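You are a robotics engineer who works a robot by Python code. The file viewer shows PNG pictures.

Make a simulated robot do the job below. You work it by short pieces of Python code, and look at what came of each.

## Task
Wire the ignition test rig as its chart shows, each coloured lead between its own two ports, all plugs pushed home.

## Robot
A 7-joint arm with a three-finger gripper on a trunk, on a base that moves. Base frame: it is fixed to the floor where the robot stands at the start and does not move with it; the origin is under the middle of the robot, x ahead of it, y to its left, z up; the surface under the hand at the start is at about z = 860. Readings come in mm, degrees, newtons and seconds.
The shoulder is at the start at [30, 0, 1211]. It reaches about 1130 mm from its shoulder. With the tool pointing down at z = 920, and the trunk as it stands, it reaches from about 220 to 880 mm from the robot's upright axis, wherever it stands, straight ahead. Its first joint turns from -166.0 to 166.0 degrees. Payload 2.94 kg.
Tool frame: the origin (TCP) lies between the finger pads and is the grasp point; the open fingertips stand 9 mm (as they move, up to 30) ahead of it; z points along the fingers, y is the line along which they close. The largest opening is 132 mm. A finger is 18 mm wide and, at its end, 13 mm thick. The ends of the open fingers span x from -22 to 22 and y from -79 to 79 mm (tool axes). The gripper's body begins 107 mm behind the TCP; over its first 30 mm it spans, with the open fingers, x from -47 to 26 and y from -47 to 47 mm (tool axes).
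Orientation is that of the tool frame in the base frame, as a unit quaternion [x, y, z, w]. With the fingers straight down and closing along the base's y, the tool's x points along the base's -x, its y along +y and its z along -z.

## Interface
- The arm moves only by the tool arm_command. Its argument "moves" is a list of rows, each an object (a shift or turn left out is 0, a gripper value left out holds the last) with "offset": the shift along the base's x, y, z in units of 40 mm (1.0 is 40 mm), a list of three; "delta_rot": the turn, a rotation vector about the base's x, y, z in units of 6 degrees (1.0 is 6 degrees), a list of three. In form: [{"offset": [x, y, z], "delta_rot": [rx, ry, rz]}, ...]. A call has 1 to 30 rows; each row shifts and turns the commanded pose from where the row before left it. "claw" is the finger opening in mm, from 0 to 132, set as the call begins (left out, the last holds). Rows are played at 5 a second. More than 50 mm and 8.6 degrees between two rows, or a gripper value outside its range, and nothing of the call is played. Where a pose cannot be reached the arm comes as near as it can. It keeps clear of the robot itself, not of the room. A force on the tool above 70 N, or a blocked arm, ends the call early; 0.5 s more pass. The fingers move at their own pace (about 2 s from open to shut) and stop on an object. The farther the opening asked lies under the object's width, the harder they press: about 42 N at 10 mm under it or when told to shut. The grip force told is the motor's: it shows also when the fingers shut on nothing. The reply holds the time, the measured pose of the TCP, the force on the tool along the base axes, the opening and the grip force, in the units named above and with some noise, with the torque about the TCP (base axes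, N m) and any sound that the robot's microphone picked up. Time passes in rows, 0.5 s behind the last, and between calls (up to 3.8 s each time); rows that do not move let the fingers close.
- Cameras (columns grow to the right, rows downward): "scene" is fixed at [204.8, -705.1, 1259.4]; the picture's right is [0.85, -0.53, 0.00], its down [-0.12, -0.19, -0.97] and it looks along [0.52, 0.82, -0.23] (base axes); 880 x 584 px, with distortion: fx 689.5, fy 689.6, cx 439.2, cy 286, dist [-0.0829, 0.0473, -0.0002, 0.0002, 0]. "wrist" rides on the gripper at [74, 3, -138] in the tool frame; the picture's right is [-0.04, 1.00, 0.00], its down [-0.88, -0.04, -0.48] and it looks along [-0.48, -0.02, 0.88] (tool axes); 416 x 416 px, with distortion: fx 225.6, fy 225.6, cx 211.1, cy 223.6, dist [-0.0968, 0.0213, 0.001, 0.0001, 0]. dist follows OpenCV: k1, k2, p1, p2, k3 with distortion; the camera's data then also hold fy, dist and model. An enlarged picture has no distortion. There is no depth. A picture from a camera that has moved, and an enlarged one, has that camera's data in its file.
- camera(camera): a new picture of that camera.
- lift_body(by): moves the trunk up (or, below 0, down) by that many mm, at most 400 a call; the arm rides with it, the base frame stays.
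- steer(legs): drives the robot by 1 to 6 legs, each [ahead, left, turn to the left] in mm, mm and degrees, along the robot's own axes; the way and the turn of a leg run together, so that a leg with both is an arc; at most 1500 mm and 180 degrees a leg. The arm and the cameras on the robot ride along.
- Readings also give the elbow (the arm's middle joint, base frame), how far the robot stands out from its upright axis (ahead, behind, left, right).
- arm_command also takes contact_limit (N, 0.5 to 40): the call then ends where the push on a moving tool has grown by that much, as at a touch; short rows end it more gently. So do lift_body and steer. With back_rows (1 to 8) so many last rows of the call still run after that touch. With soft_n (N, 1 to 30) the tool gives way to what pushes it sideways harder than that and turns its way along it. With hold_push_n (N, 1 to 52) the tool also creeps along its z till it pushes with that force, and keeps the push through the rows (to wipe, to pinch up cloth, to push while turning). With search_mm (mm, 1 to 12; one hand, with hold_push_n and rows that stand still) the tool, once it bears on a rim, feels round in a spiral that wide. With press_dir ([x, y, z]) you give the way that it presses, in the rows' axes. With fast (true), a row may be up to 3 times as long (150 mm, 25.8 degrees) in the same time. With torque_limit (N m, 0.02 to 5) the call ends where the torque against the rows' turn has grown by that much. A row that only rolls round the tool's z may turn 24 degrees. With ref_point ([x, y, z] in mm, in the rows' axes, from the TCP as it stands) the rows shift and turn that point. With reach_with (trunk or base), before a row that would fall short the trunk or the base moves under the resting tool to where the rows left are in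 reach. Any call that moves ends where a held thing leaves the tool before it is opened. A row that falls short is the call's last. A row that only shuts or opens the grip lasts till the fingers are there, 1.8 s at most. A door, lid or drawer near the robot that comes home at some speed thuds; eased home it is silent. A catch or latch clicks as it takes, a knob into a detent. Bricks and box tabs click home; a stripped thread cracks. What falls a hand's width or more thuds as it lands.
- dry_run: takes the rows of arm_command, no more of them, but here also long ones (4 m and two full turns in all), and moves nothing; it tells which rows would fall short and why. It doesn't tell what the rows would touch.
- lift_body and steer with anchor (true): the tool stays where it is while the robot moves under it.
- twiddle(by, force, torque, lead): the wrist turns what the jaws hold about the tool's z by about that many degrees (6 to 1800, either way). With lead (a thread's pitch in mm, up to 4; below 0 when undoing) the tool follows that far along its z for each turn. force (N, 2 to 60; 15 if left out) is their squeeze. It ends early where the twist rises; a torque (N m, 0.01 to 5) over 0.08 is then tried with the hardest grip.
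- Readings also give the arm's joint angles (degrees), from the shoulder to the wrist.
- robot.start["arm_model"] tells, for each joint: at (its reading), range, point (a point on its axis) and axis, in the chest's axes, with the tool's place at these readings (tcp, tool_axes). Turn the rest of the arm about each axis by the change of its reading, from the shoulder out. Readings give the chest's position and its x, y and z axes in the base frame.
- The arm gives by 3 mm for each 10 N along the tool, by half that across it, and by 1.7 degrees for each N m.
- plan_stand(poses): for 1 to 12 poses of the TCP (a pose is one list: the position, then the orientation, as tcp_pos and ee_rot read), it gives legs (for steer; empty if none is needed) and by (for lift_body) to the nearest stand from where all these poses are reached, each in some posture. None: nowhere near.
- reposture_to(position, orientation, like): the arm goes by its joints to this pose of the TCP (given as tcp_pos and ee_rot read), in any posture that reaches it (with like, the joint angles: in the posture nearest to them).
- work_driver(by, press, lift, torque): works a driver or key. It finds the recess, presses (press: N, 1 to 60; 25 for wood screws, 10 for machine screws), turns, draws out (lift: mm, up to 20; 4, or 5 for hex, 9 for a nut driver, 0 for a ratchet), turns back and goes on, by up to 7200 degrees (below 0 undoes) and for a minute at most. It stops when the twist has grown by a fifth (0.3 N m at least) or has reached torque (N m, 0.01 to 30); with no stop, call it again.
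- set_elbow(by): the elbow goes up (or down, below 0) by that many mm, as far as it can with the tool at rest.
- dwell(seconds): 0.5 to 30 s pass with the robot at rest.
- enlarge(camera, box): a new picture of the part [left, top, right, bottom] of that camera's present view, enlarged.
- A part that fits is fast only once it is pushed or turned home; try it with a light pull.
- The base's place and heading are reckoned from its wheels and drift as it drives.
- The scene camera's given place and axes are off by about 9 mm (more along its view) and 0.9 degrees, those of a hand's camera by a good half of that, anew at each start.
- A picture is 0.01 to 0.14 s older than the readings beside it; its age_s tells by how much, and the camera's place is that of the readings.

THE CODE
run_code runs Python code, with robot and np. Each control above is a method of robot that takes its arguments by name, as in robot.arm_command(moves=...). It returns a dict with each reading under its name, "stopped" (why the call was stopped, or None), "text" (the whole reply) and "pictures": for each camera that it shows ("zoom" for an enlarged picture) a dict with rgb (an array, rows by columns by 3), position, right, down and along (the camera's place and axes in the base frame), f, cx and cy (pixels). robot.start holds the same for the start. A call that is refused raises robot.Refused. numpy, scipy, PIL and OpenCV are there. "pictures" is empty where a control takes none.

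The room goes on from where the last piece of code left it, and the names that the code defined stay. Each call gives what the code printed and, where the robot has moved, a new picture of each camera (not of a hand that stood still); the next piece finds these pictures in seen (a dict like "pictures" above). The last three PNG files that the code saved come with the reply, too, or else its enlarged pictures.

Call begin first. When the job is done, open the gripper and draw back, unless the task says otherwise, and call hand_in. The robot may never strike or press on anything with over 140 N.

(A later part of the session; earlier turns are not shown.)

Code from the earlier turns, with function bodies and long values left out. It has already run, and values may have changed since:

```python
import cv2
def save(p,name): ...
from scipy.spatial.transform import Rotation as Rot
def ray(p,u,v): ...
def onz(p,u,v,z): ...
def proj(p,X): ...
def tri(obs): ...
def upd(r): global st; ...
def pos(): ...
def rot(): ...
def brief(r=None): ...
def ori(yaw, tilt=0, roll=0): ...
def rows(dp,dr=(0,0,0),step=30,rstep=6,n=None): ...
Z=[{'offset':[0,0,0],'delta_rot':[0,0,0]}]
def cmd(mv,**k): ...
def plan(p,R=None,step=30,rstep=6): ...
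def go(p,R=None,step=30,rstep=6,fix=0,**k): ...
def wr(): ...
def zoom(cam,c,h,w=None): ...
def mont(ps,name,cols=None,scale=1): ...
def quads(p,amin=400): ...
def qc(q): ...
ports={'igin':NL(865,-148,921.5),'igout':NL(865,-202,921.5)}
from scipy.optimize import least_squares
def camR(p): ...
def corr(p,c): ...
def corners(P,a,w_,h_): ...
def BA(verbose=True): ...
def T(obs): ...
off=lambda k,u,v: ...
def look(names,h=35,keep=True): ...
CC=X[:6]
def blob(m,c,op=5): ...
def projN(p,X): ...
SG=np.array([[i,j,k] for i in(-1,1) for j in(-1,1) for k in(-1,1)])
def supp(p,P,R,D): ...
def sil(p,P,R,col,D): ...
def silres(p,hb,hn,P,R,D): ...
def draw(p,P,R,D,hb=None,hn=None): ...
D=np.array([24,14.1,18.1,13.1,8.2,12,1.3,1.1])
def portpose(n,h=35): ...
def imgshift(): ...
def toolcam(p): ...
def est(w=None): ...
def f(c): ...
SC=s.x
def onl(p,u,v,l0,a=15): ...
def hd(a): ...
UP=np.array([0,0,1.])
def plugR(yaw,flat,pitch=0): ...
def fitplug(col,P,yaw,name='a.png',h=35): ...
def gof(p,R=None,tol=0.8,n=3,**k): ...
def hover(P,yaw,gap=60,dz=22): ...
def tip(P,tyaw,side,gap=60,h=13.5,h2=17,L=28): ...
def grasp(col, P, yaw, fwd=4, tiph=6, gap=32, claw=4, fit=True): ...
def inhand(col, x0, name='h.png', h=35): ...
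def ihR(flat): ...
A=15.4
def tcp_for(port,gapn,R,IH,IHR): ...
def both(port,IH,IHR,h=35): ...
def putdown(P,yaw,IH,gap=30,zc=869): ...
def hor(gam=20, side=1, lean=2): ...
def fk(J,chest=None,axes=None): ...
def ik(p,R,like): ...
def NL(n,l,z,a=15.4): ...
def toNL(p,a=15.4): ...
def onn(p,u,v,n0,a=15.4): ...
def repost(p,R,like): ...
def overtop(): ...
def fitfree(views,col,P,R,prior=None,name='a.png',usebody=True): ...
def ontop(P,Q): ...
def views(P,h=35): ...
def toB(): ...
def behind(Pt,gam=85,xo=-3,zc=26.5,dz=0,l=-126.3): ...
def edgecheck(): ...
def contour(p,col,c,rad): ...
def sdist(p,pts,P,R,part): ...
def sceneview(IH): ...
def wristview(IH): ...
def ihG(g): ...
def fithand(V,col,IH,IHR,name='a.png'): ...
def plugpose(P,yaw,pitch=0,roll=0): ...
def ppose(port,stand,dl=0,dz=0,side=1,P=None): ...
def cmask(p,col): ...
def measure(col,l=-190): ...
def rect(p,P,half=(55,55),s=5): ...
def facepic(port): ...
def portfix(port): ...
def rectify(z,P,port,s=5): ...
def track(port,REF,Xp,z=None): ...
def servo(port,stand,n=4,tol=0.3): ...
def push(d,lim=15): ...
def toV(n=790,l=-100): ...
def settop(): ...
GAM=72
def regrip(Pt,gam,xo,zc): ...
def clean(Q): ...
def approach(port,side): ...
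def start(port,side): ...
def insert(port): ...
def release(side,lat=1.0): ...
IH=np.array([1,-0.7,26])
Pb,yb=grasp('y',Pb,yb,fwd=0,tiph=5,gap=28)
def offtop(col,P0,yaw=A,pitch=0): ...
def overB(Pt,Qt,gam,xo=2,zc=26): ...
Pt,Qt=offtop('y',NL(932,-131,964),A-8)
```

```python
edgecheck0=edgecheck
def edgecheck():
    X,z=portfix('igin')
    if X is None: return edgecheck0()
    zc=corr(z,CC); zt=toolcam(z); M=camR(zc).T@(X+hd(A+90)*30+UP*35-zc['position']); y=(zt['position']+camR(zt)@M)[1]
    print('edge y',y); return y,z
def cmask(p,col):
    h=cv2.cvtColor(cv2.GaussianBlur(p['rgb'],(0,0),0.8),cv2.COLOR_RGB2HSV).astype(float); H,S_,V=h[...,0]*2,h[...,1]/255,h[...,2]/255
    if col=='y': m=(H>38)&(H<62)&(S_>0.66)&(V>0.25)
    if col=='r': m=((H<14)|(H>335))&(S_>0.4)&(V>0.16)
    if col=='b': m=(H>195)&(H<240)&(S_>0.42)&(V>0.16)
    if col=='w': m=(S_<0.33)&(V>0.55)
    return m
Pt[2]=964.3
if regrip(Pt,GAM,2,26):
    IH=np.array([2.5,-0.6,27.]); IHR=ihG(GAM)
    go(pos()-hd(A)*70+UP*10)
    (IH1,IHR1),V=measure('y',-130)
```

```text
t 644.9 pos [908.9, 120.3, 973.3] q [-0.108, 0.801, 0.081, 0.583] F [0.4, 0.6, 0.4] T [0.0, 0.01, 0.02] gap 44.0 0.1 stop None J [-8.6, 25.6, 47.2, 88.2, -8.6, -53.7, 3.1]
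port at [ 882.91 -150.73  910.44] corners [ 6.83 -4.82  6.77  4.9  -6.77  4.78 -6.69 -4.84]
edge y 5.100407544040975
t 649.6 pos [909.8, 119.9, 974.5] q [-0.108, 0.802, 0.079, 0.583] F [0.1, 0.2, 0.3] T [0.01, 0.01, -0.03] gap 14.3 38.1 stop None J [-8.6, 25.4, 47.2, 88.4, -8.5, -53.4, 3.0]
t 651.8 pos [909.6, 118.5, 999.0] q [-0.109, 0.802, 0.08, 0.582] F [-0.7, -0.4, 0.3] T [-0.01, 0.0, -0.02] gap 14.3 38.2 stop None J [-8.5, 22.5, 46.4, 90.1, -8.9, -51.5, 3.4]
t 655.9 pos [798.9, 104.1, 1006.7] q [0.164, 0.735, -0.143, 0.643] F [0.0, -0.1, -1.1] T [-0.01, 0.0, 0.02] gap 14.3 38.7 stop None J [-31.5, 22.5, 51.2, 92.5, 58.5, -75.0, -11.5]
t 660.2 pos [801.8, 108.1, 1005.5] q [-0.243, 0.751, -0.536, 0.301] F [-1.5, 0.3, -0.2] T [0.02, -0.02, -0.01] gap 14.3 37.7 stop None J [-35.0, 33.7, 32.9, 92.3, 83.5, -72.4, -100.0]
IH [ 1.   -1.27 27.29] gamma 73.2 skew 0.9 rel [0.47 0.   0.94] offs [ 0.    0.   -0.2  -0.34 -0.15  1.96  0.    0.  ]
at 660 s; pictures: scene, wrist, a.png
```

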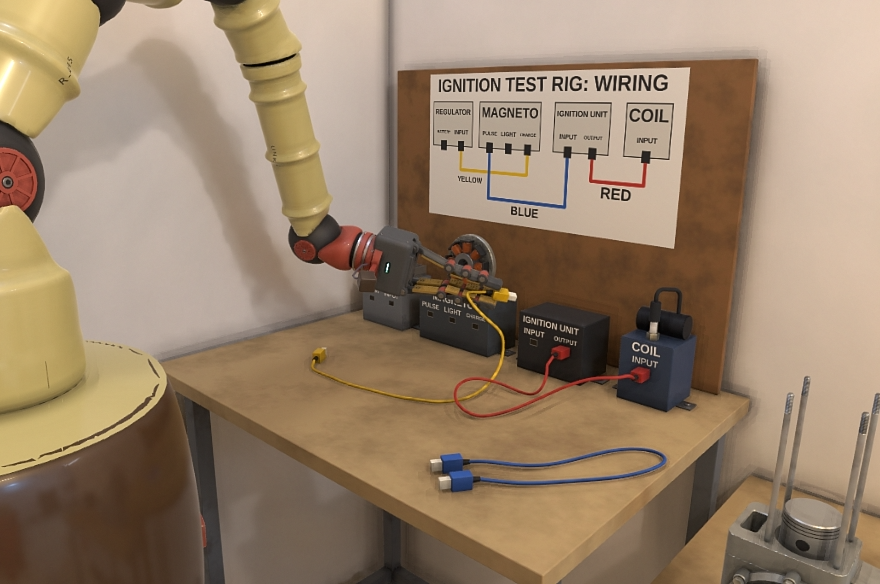

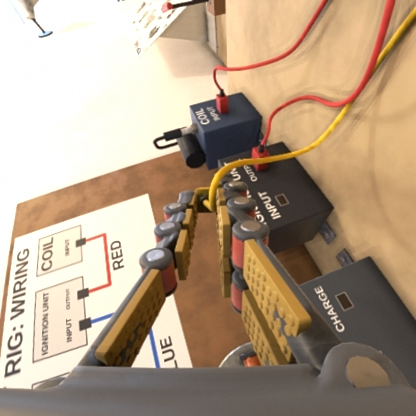

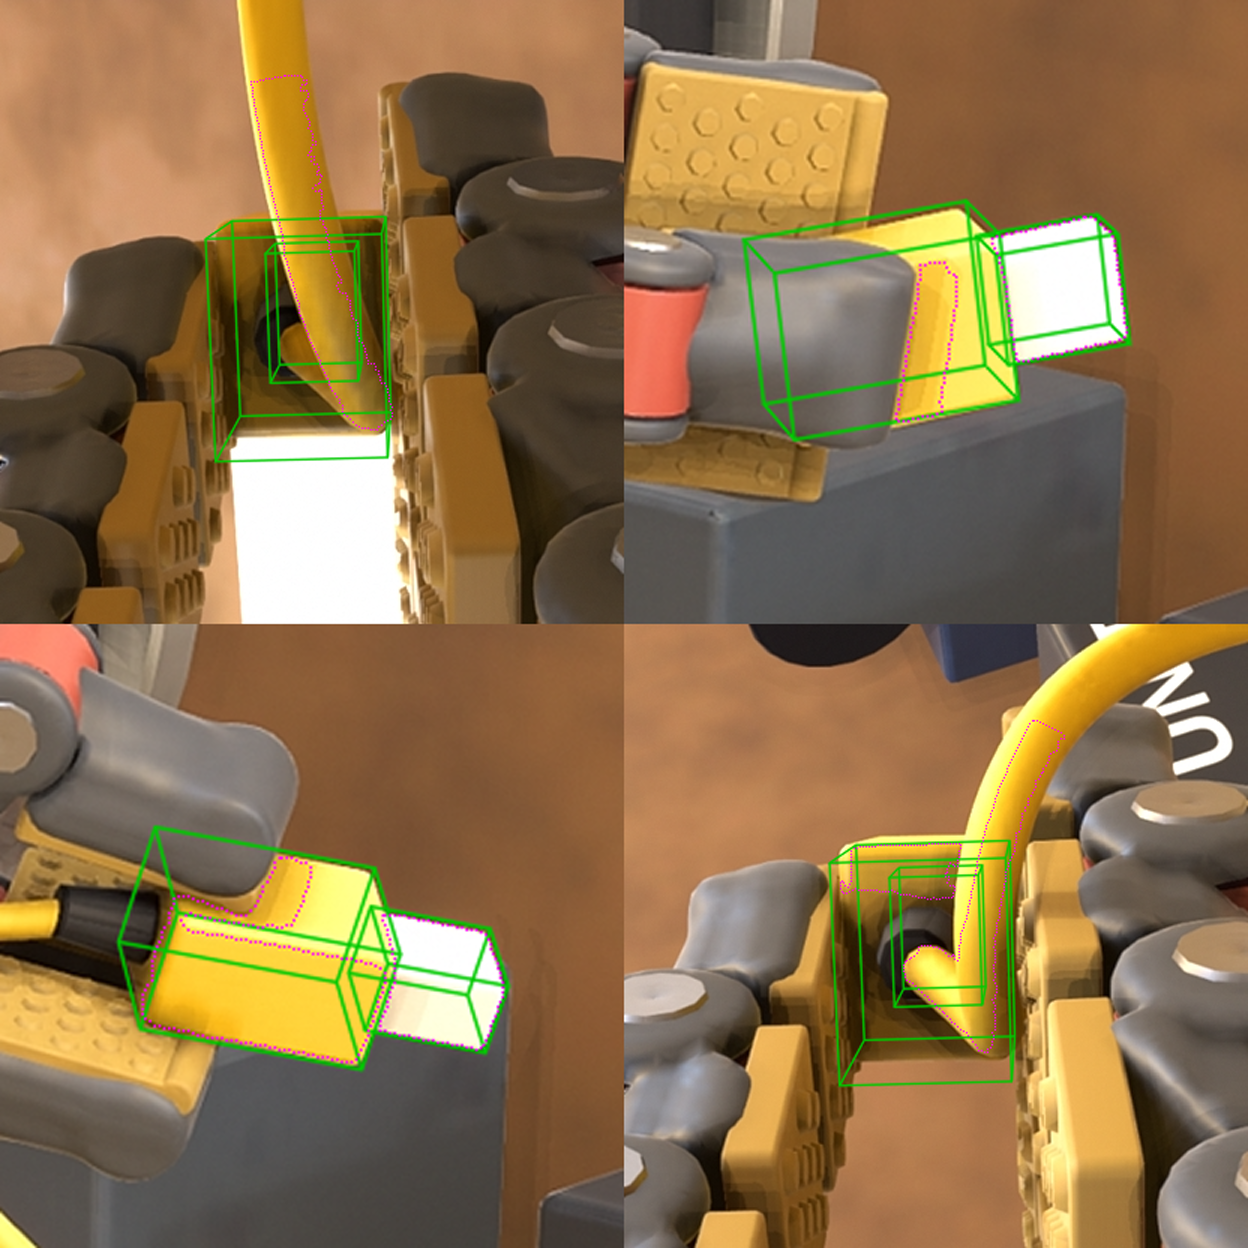

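```python
cm0=cmask
def cmask(p,col):
    if col!='y': return cm0(p,col)
    h=cv2.cvtColor(cv2.GaussianBlur(p['rgb'],(0,0),0.8),cv2.COLOR_RGB2HSV).astype(float); H,S_,V=h[...,0]*2,h[...,1]/255,h[...,2]/255
    return ((H>43)&(H<64)&(S_>0.45)&(V>0.8))|((H>40)&(H<62)&(S_>0.72)&(V>0.45))
def fithand2(V,col,IH,g0,vt,vb,name='a.png'):
    # scene contours for the angles; wrist outline (rows vt, vb of V[0]) for the offset across the fingers
    Sv=[p for p in V if p['kind']=='scene']; Wv=V[0]; IHR=ihG(g0); data=[]
    for i,p in enumerate(Sv):
        for part,cc in ((0,col),(1,'w')):
            c,d=projN(p,IH+IHR.apply([0 if part==0 else 18.5,0,0])); data.append((i,part,contour(p,cc,c[0],(21 if part==0 else 15)*p['f']/d[0])))
    QQ=lambda x: ihG(x[3])*Rot.from_euler('z',x[4],degrees=True)
    off=lambda x,i: camR(Sv[i])[:,:2]@x[5+2*i:7+2*i]
    x=np.r_[IH,g0,0.5,np.zeros(2*len(Sv))]
    for sc in (1.5,0.7,0.35,0.2,0.15):
        def f(x):
            d=np.concatenate([sdist(Sv[i],pts,x[:3]+off(x,i),QQ(x),part) for i,part,pts in data if len(pts)]); s_=np.where(d>0,sc*1.5,sc)
            b,db=projN(Wv,x[:3]+QQ(x).apply(SG*(D[:3]/2-1.3)*[1,0,1])); rr=1.3*Wv['f']/db; k=db.mean()/Wv['f']
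            return np.r_[d/np.sqrt(s_**2+d**2)*0.5,x[5:]/1.5,(x[3]-g0)/5,x[4]/2,(x[1]+0.6)/0.15,((b[:,1]-rr).min()-vt)*k/0.1,((b[:,1]+rr).max()-vb)*k/0.1]
        x=least_squares(f,x).x
    Q=QQ(x); ims=[draw(Wv,x[:3],Q,D),draw(V[-1],x[:3],Q,D)]
    for i,p in enumerate(Sv):
        im=draw(p,x[:3]+off(x,i),Q,D)
        for j,part,pts in data:
            if j==i:
                for a in pts.astype(int): im[a[1],a[0]]=(255,0,255)
        c=projN(p,x[:3]+Q.apply([6,0,0]))[0][0].astype(int); ims.append(cv2.resize(im[c[1]-130:c[1]+130,c[0]-130:c[0]+130],(416,416),interpolation=cv2.INTER_CUBIC))
    mont(ims,name,2,1.5); print('IH,gamma,skew',x[:5],'offs',x[5:]); return x[:3],Q
IH1,IHR1=fithand2(V,'y',np.array([2.5,-0.6,27.]),72,213.5/1.5,436/1.5)
```

```text
IH,gamma,skew [ 1.64 -0.59 28.58 70.53  2.2 ] offs [-1.13 -0.04 -0.96  0.63]
at 660 s; pictures: a.png
```

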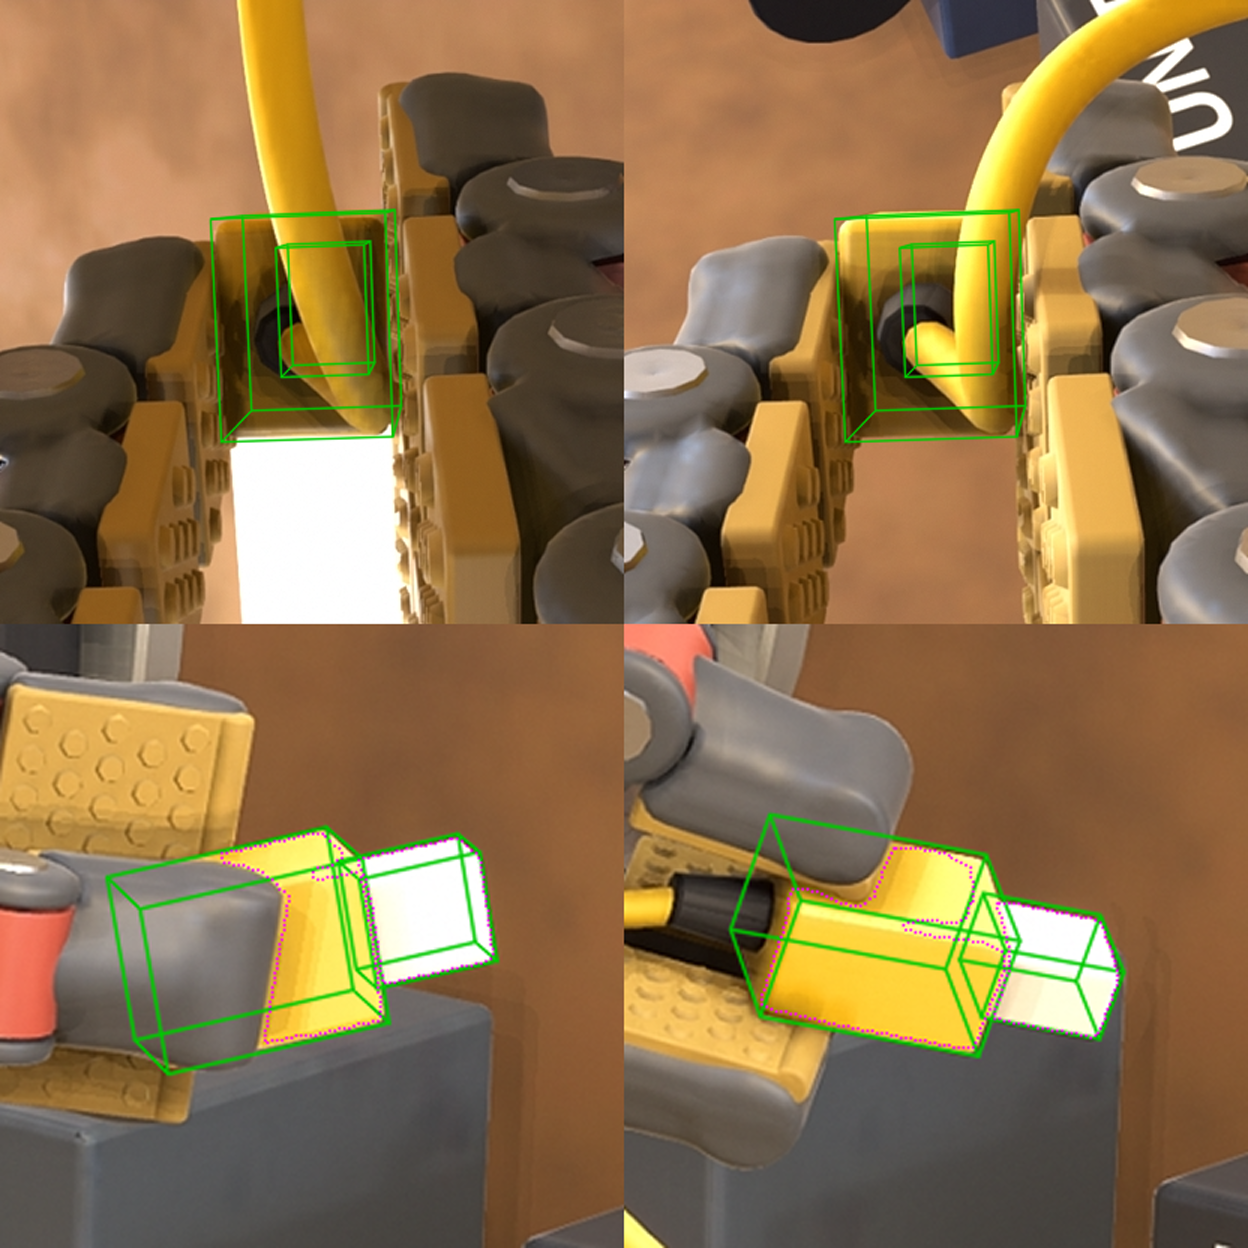

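```python
IH=IH1; IHR=ihG(70.8)*Rot.from_euler('z',1.3,degrees=True); PITCH=1.0
go(*plugpose(NL(815,-90,1000),A,0,0),step=15,rstep=5)
go(*plugpose(NL(820,-30,1000),A,0,88),step=15,rstep=5); brief()
Xp,REF=approach('charge',1)
```

```text
t 668.2 pos [775.6, 171.4, 1000.4] q [0.327, 0.644, 0.608, 0.33] F [0.6, 0.5, -0.5] T [-0.03, 0.0, -0.03] gap 13.9 38.3 stop None J [-6.1, 20.8, 57.3, 96.6, -29.0, -83.3, 90.8]
[ 0.01  1.   -0.04]
t 673.9 pos [796.8, 201.0, 911.9] q [0.337, 0.634, 0.618, 0.32] F [-0.4, -0.4, -0.3] T [-0.02, -0.01, 0.01] gap 13.9 38.6 stop None J [-9.7, 35.3, 58.2, 83.9, -25.4, -86.1, 91.7]
port at [882.92 -31.34 910.04] corners [ 6.83  4.89 -6.84  4.93 -6.84 -4.9   6.8  -4.9 ]
at 674 s; pictures: scene, wrist, a.png
```

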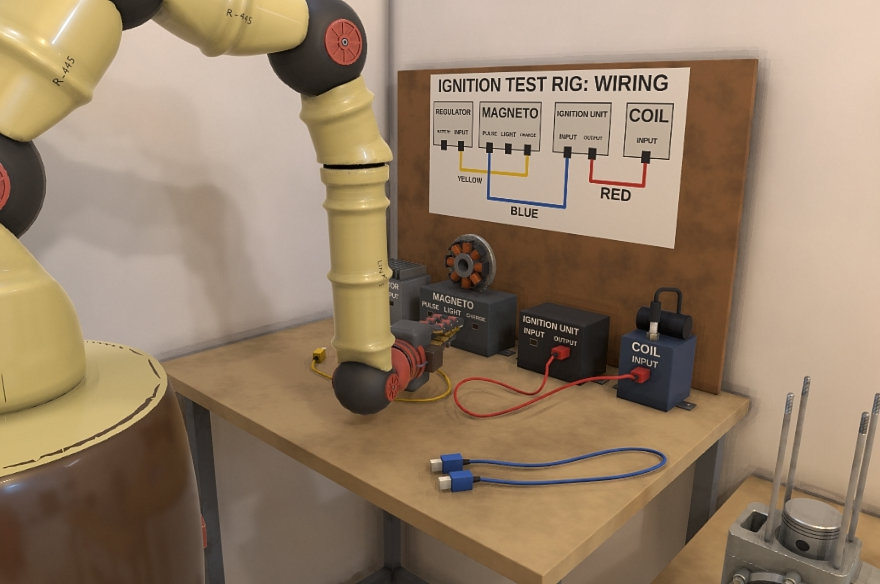

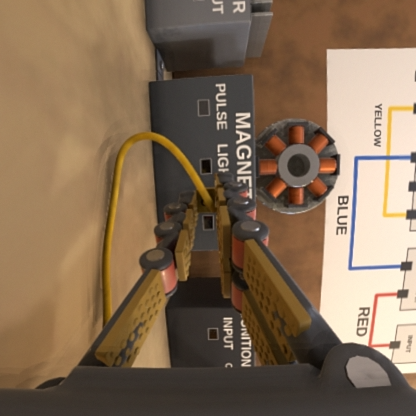

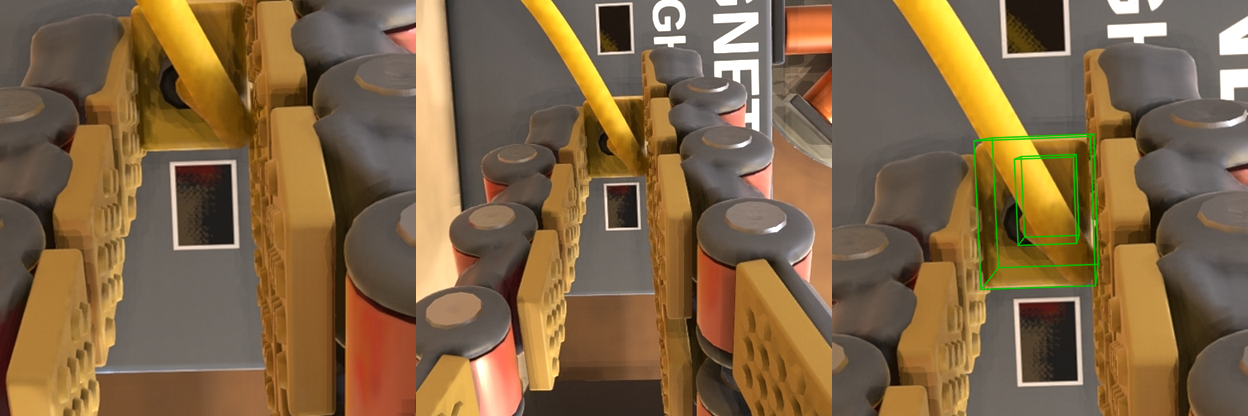

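```python
IH=np.array([IH[0],-0.7,IH[2]]); IHR=ihG(70.8)*Rot.from_euler('z',0.5,degrees=True); PITCH=1.4
err=start('charge',1)
ok=insert('charge')
```

```text
t 676.0 pos [806.8, 177.7, 911.9] q [0.34, 0.633, 0.616, 0.322] F [0.6, -0.6, -0.1] T [0.0, 0.0, -0.02] gap 13.9 37.4 stop None J [-6.8, 35.7, 57.7, 83.3, -27.8, -85.5, 92.1]
shift 0.81 -2.39 ncc 0.92 0.93  port-tip (n,l,z) [ 6.75  0.91 -1.51] plug ypr [14.94  1.56 89.98]
shift 1.57 0.14 ncc 0.92 0.92  port-tip (n,l,z) [ 5.59 -0.52  0.18] plug ypr [15.03  1.56 90.08]
shift 1.37 0.11 ncc 0.92 0.91  port-tip (n,l,z) [ 5.61 -0.75  0.27] plug ypr [15.03  1.57 90.08]
shift 0.28 0.23 ncc 0.91 0.92  port-tip (n,l,z) [4.18 0.17 0.21] plug ypr [15.05  1.52 90.04]
shift 0.12 0.44 ncc 0.89 0.82  port-tip (n,l,z) [ 1.83 -0.42  0.28] plug ypr [15.09  1.6  90.01]
shift 0.67 -1.59 ncc 0.90 0.83  port-tip (n,l,z) [ 2.38  0.74 -0.97] plug ypr [15.05  1.59 89.96]
shift 0.82 -0.45 ncc 0.92 0.93  port-tip (n,l,z) [ 2.51 -0.71  0.13] plug ypr [15.13  1.55 90.01]
t 684.6 pos [816.6, 181.6, 910.8] q [0.339, 0.637, 0.615, 0.319] F [-2.9, -0.7, -0.5] T [-0.02, 0.02, 0.07] gap 13.9 37.9 stop None J [-6.9, 36.5, 56.8, 82.1, -28.1, -84.0, 92.8]
shift 0.25 -0.61 ncc 0.88 0.92  port-tip (n,l,z) [-3.38  0.38  0.43] plug ypr [15.3  1.9 90. ]
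n,l,z [839.43 -42.1  911.77] F [-4.21  0.99 -0.35] T [0.0, 0.03, 0.08] gap 13.9 []
n,l,z [839.83 -42.66 911.62] F [-6.82  1.96  0.9 ] T [0.01, -0.02, 0.15] gap 13.9 []
n,l,z [840.3  -42.66 911.62] F [-10.01   1.95   1.94] T [0.05, -0.08, 0.19] gap 13.9 []
n,l,z [841.18 -42.53 911.69] F [-12.08   0.77   2.91] T [0.1, -0.11, 0.17] gap 13.9 []
n,l,z [842.94 -42.11 911.03] F [-9.85  2.27  2.29] T [0.08, -0.07, 0.18] gap 13.9 ['heard: snap']
n,l,z [844.93 -41.91 910.44] F [-12.     1.05   2.94] T [0.11, -0.13, 0.09] gap 13.9 []
n,l,z [844.82 -42.83 910.69] F [-16.95   2.49   4.43] T [0.13, -0.24, 0.19] gap 13.9 []
n,l,z [844.89 -42.85 910.78] F [-23.13   2.54   4.7 ] T [0.14, -0.24, 0.24] gap 13.9 []
shift -0.39 -0.43 ncc 0.88 0.88  port-tip (n,l,z) [-13.33   0.25   0.46] plug ypr [15.82  1.41 90.04]
snap True
at 697 s; pictures: scene, wrist, a.png, b.png
```

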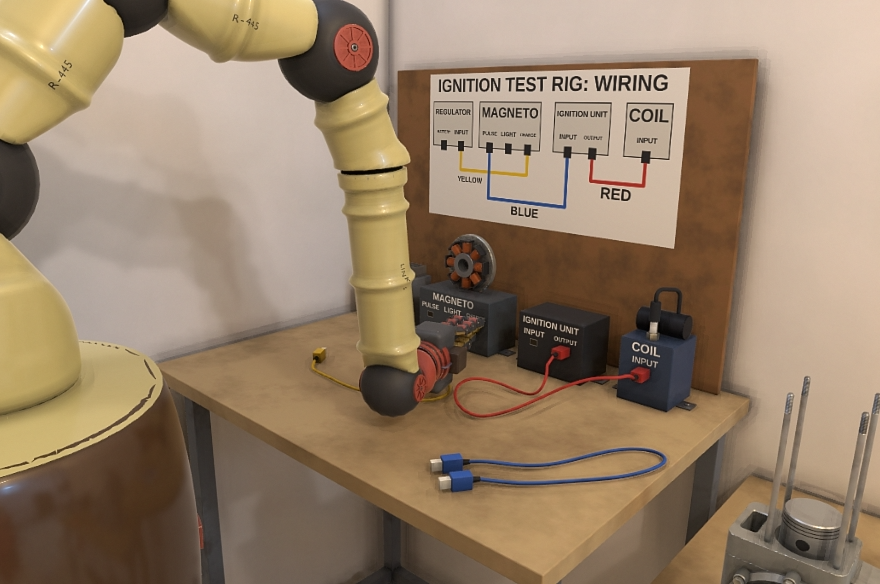

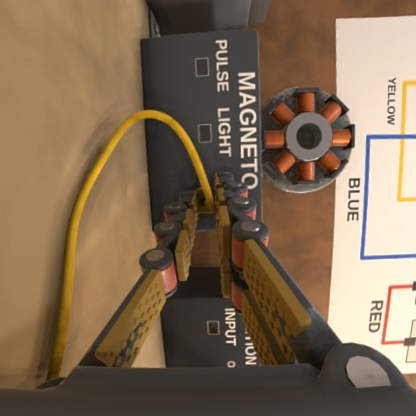

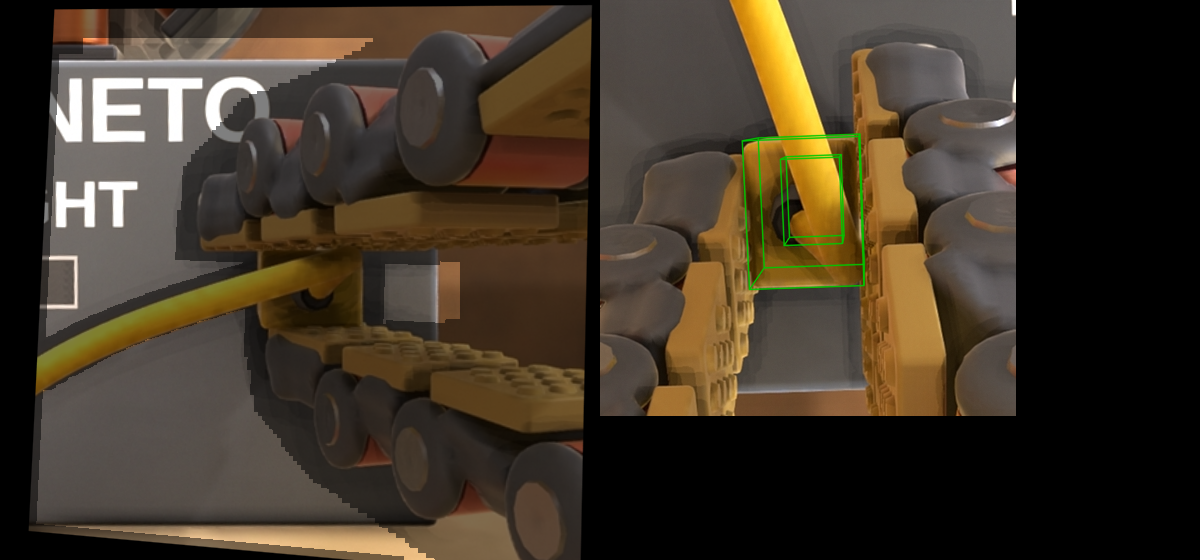

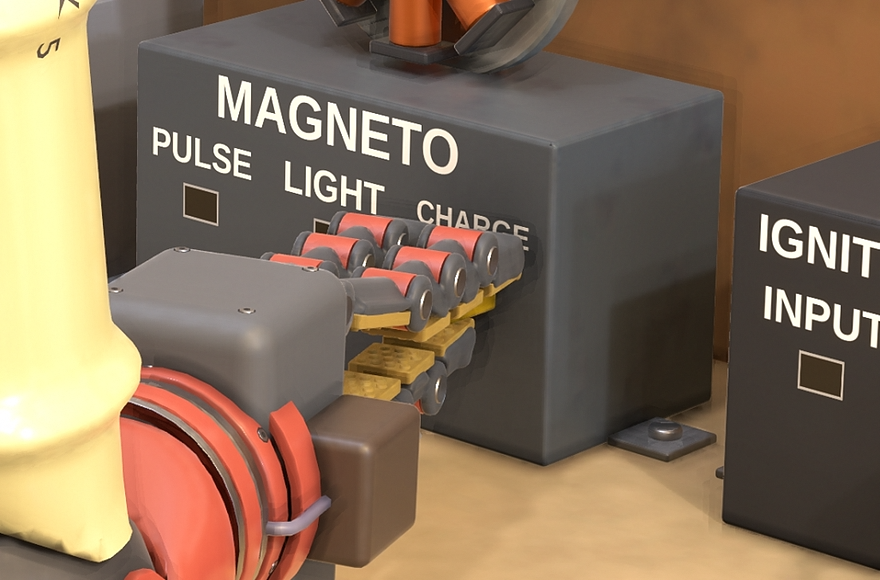

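```python
release(1)
cmd(rows(UP*80,n=6),contact_limit=5); brief()
toV(720,60)
Pa=NL(680,130,869)
go(Pa+UP*90,ori(45),claw=50); hover(Pa,45,gap=50,dz=40)
Pa,ya,fl=fitplug('y',Pa,45,h=45)
Sc=corr(robot.camera(camera='scene')['pictures']['scene'],SC); save(zoom('scene',proj(Sc,ports['charge']-hd(A)*50),70,105),'b.png')
```

```text
n,l,z [844.42 -41.88 910.95] F [-10.58   5.3    1.99] T [0.05, -0.14, 0.23] gap 13.9 []
n,l,z [845.21 -42.17 910.87] F [-4.56  5.08  2.23] T [0.08, -0.17, 0.22] gap 13.9 []
n,l,z [844.63 -41.89 910.82] F [-2.19  4.36  0.32] T [0.01, -0.07, 0.12] gap 13.9 []
t 703.6 pos [825.0, 183.9, 910.2] q [0.337, 0.636, 0.617, 0.318] F [-1.0, 0.0, 0.4] T [0.0, -0.01, -0.03] gap 24.8 0.0 stop None J [-7.0, 37.2, 56.3, 81.0, -28.3, -83.4, 93.1]
t 705.6 pos [805.2, 161.9, 912.2] q [0.34, 0.636, 0.614, 0.321] F [1.3, -0.5, 0.9] T [0.02, 0.03, -0.01] gap 24.8 0.1 stop None J [-4.6, 35.6, 57.8, 83.4, -30.2, -85.4, 92.0]
t 708.6 pos [816.7, 121.8, 934.7] q [0.34, 0.635, 0.615, 0.321] F [-0.2, -0.1, 0.6] T [-0.01, 0.01, -0.03] gap 24.8 0.1 stop None J [0.9, 33.0, 56.7, 85.0, -35.7, -83.8, 93.5]
t 712.2 pos [817.2, 123.5, 1014.3] q [0.339, 0.635, 0.615, 0.321] F [-0.3, -0.4, 0.4] T [-0.01, -0.02, -0.01] gap 24.8 0.1 stop None J [0.6, 22.2, 54.5, 93.1, -35.9, -79.8, 96.4]
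t 719.0 pos [678.5, 249.7, 1030.2] q [-0.134, 0.991, -0.001, 0.001] F [0.1, -0.5, 0.8] T [0.02, -0.02, -0.04] gap 24.8 0.1 stop None J [-28.1, 15.0, 28.2, 90.0, 0.1, 46.4, 12.4]
  edge [624.96 311.66 853.88  49.01] cost 8.05
  flat [627.76 314.04 844.3   48.53] cost 17.24
at 722 s; pictures: scene, wrist, a.png, b.png
```

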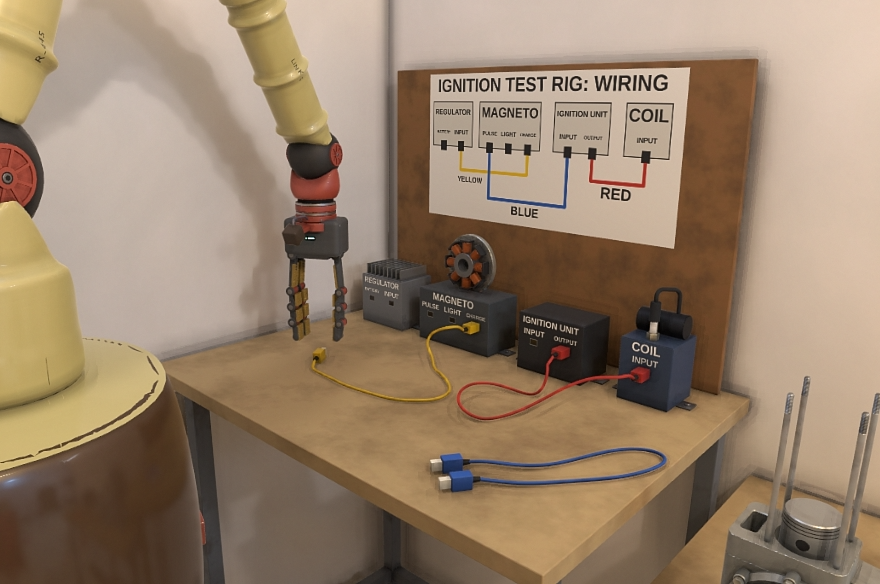

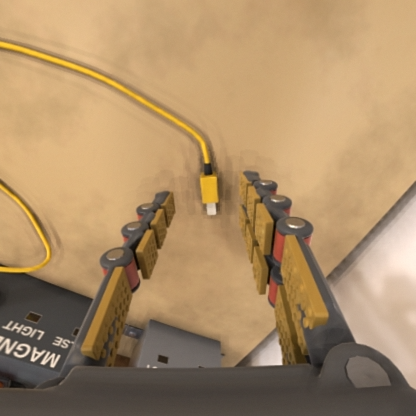

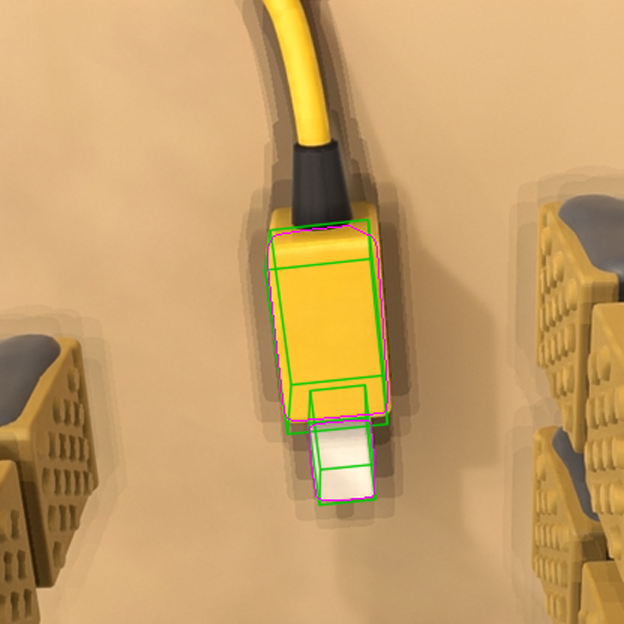

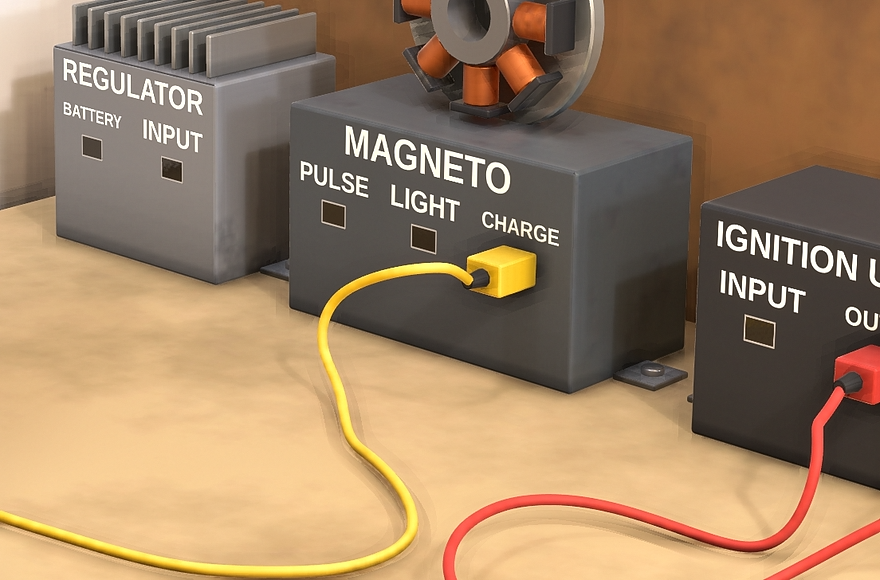

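```python
cm1=cmask
def cmask(p,col):
    if col!='Y': return cm1(p,col)
    h=cv2.cvtColor(cv2.GaussianBlur(p['rgb'],(0,0),0.8),cv2.COLOR_RGB2HSV).astype(float); H,S_,V=h[...,0]*2,h[...,1]/255,h[...,2]/255
    return (H>36)&(H<62)&(S_>0.62)&(V>0.45)
Pa,ya,fl=fitplug('Y',NL(680,130,869),48,h=45)
Pa,ya=grasp('Y',Pa,ya,fwd=0,tiph=5,gap=28)
IH=np.array([1,-0.7,26])
cmd(rows(UP*50,n=4))
go(NL(760,60,990),ori(30),step=12,rstep=4); go(NL(820,-80,1015),ori(A),step=12,rstep=4); brief()
overtop()
```

```text
edge [620.13 307.5  866.53  48.1 ] cost 2.78
  flat [623.14 309.76 857.98  48.41] cost 15.45
  edge [620.37 307.7  867.63  48.28] cost 2.68
  flat [623.35 310.09 859.88  48.58] cost 15.22
t 726.4 pos [620.9, 307.3, 894.1] q [-0.41, 0.912, 0.001, -0.001] F [0.0, -0.4, 0.5] T [0.03, -0.04, 0.02] gap 28.2 0.2 stop None J [-36.0, 23.7, 35.2, 89.6, 0.4, 31.3, -13.0]
t 729.0 pos [621.1, 307.2, 894.3] q [-0.41, 0.912, 0.001, -0.002] F [0.9, -0.3, -0.5] T [0.04, -0.03, 0.01] gap 14.0 37.9 stop None J [-36.0, 23.8, 35.1, 89.5, 0.3, 31.4, -13.0]
t 735.8 pos [809.2, 142.7, 1014.7] q [-0.136, 0.991, -0.001, 0.001] F [0.1, -0.5, 0.0] T [0.01, -0.04, -0.01] gap 14.0 37.7 stop None J [-14.6, 27.8, 24.6, 76.3, -0.2, 50.8, -1.1]
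t 741.1 pos [932.8, 121.7, 999.3] q [-0.135, 0.991, 0.001, -0.002] F [0.8, 0.4, 0.0] T [0.03, -0.04, 0.03] gap 14.0 37.0 stop None J [-10.8, 47.9, 15.5, 53.8, 0.1, 62.6, -5.1]
at 741 s; pictures: scene, wrist, g.png, a.png
```

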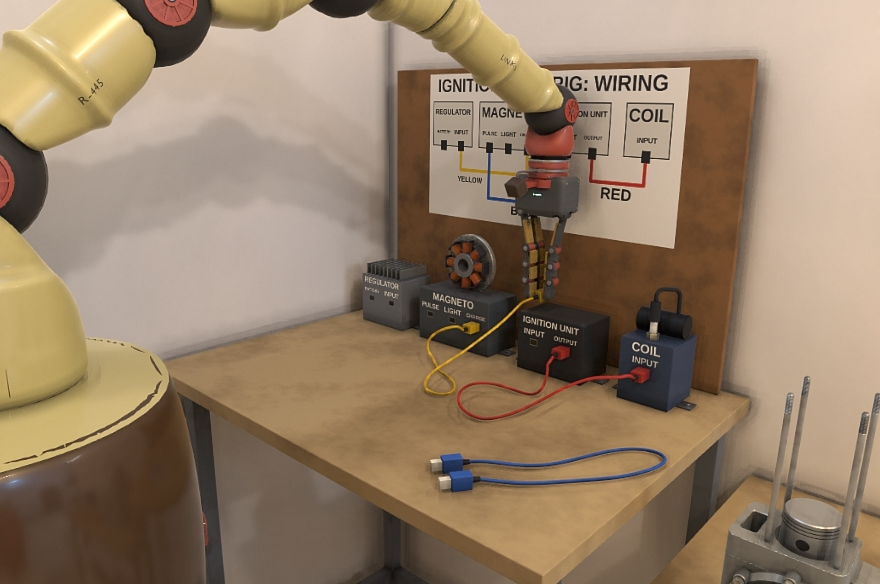

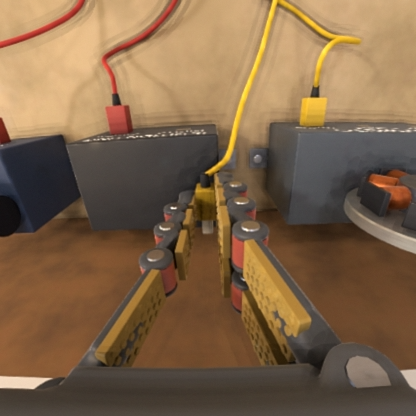

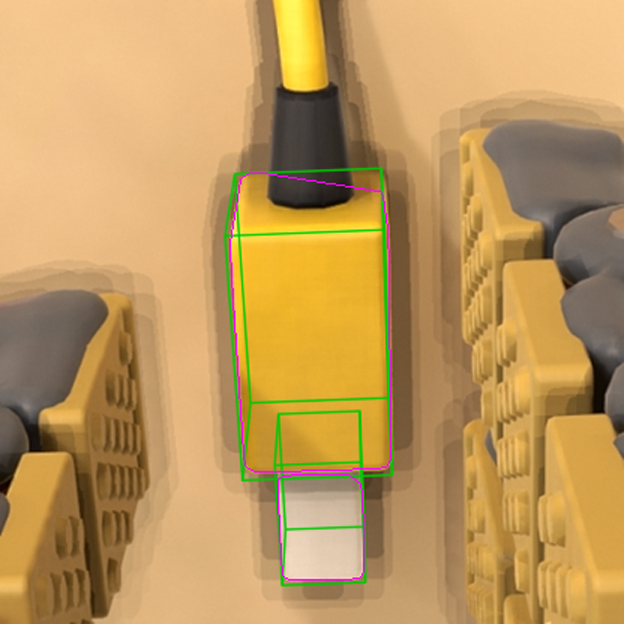

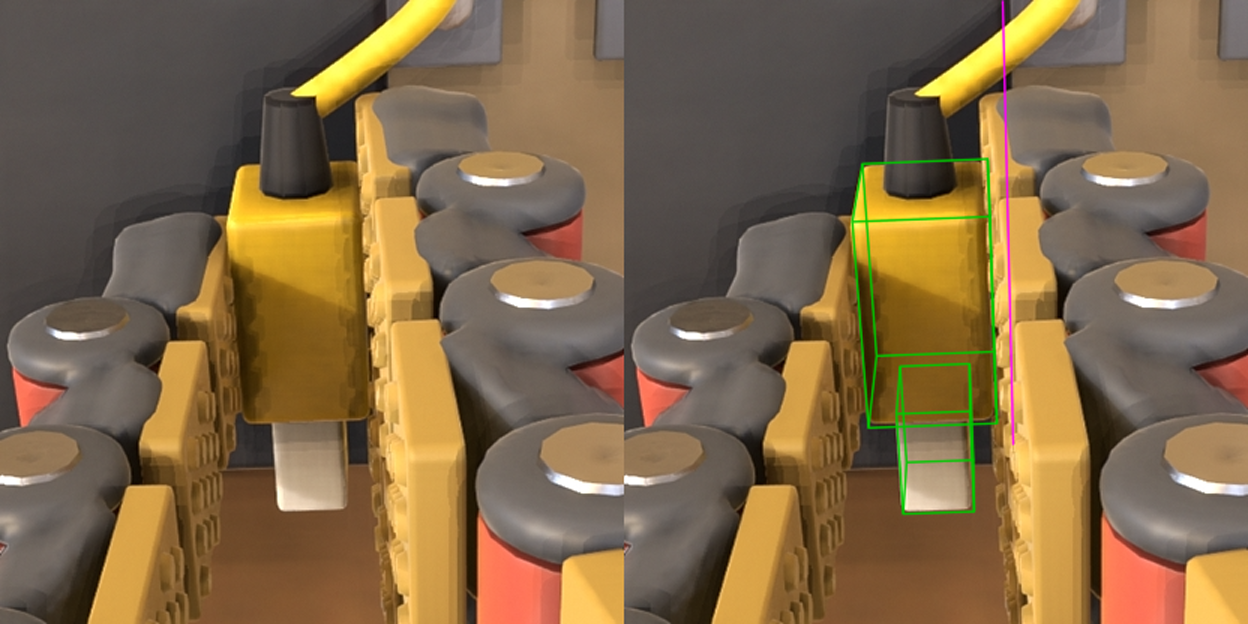

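```python
cmd(rows(-hd(A+90)*7-hd(A)*8,n=3)+Z)
settop()
```

```text
t 745.2 pos [925.6, 113.6, 988.8] q [-0.135, 0.991, 0.001, -0.002] F [0.2, 0.1, -0.3] T [-0.03, 0.0, 0.0] gap 14.0 36.9 stop stopped in row 12: the force on the tool changed by as much as was asked; the commanded pose now lies on the row's line, as far along as the tool got J [-10.3, 46.8, 16.7, 55.6, 0.1, 60.7, -5.6]
[ 922.54 -136.15  988.79]
t 747.3 pos [925.9, 113.5, 988.8] q [-0.136, 0.991, -0.002, 0.001] F [-0.1, -0.1, 0.1] T [0.01, 0.03, 0.01] gap 22.1 0.0 stop None J [-10.4, 46.6, 16.8, 55.8, -0.3, 60.3, -5.3]
at 749 s; pictures: scene, wrist, a.png, b.png
```

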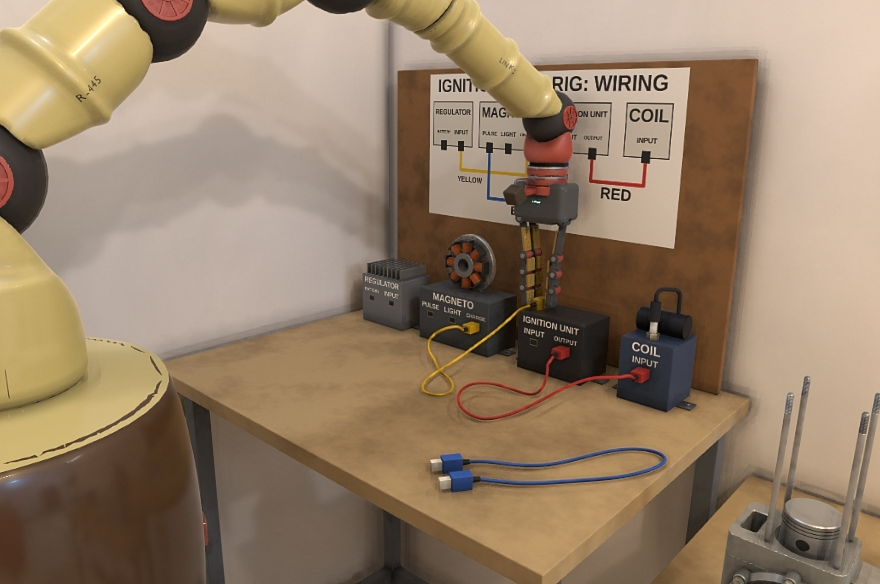

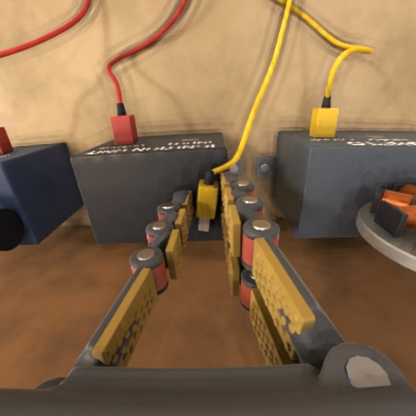

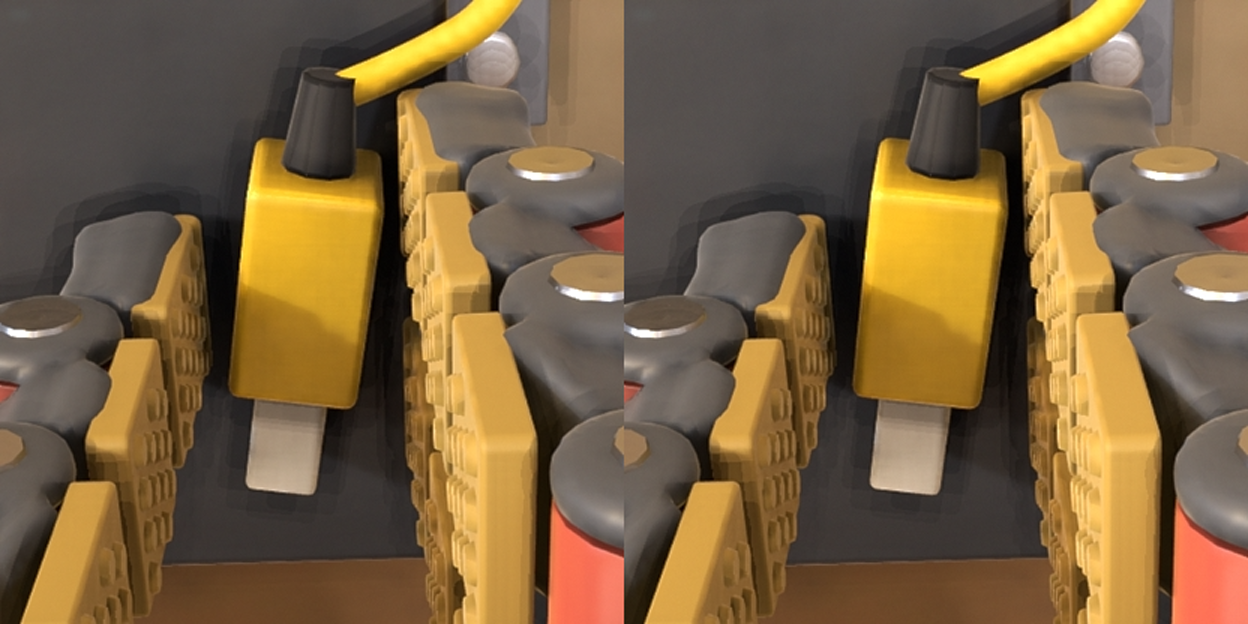

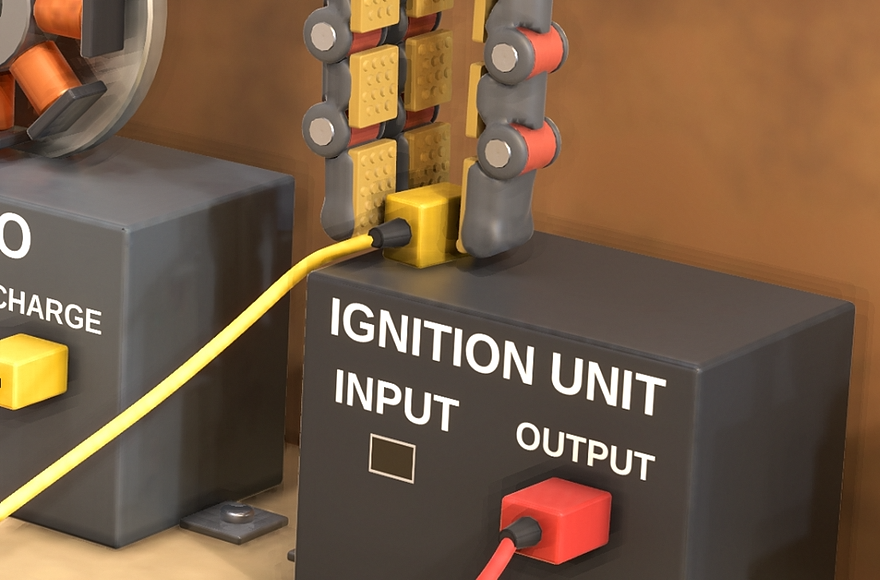

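```python
Pt,Qt=offtop('Y',NL(919,-136,964),A-8)
overB(Pt,Qt,GAM)
```

```text
fit [ 919.53 -137.7   964.08] yaw,pitch,roll [ 6.16 -0.11 -0.94] scene off [-0.26  2.43  0.48] cost 9.27
t 758.9 pos [853.4, 103.3, 1090.8] q [-0.103, 0.759, 0.087, 0.637] F [0.7, 0.5, 0.5] T [-0.01, 0.02, 0.02] gap 44.0 0.0 stop None J [-7.3, 6.1, 52.9, 99.0, -9.7, -58.6, 3.7]
t 762.6 pos [895.0, 115.3, 1024.1] q [-0.109, 0.802, 0.077, 0.583] F [-0.3, -0.1, -0.4] T [0.03, 0.01, -0.01] gap 44.0 0.0 stop None J [-8.4, 16.2, 50.4, 90.6, -9.1, -49.8, 3.5]
t 764.8 pos [896.3, 117.3, 1002.5] q [-0.11, 0.802, 0.077, 0.582] F [-0.5, 0.1, 0.3] T [-0.02, 0.02, 0.02] gap 44.0 0.0 stop None J [-8.4, 18.6, 51.2, 89.0, -9.0, -51.2, 3.1]
at 765 s; pictures: scene, wrist, c.png, a.png
```

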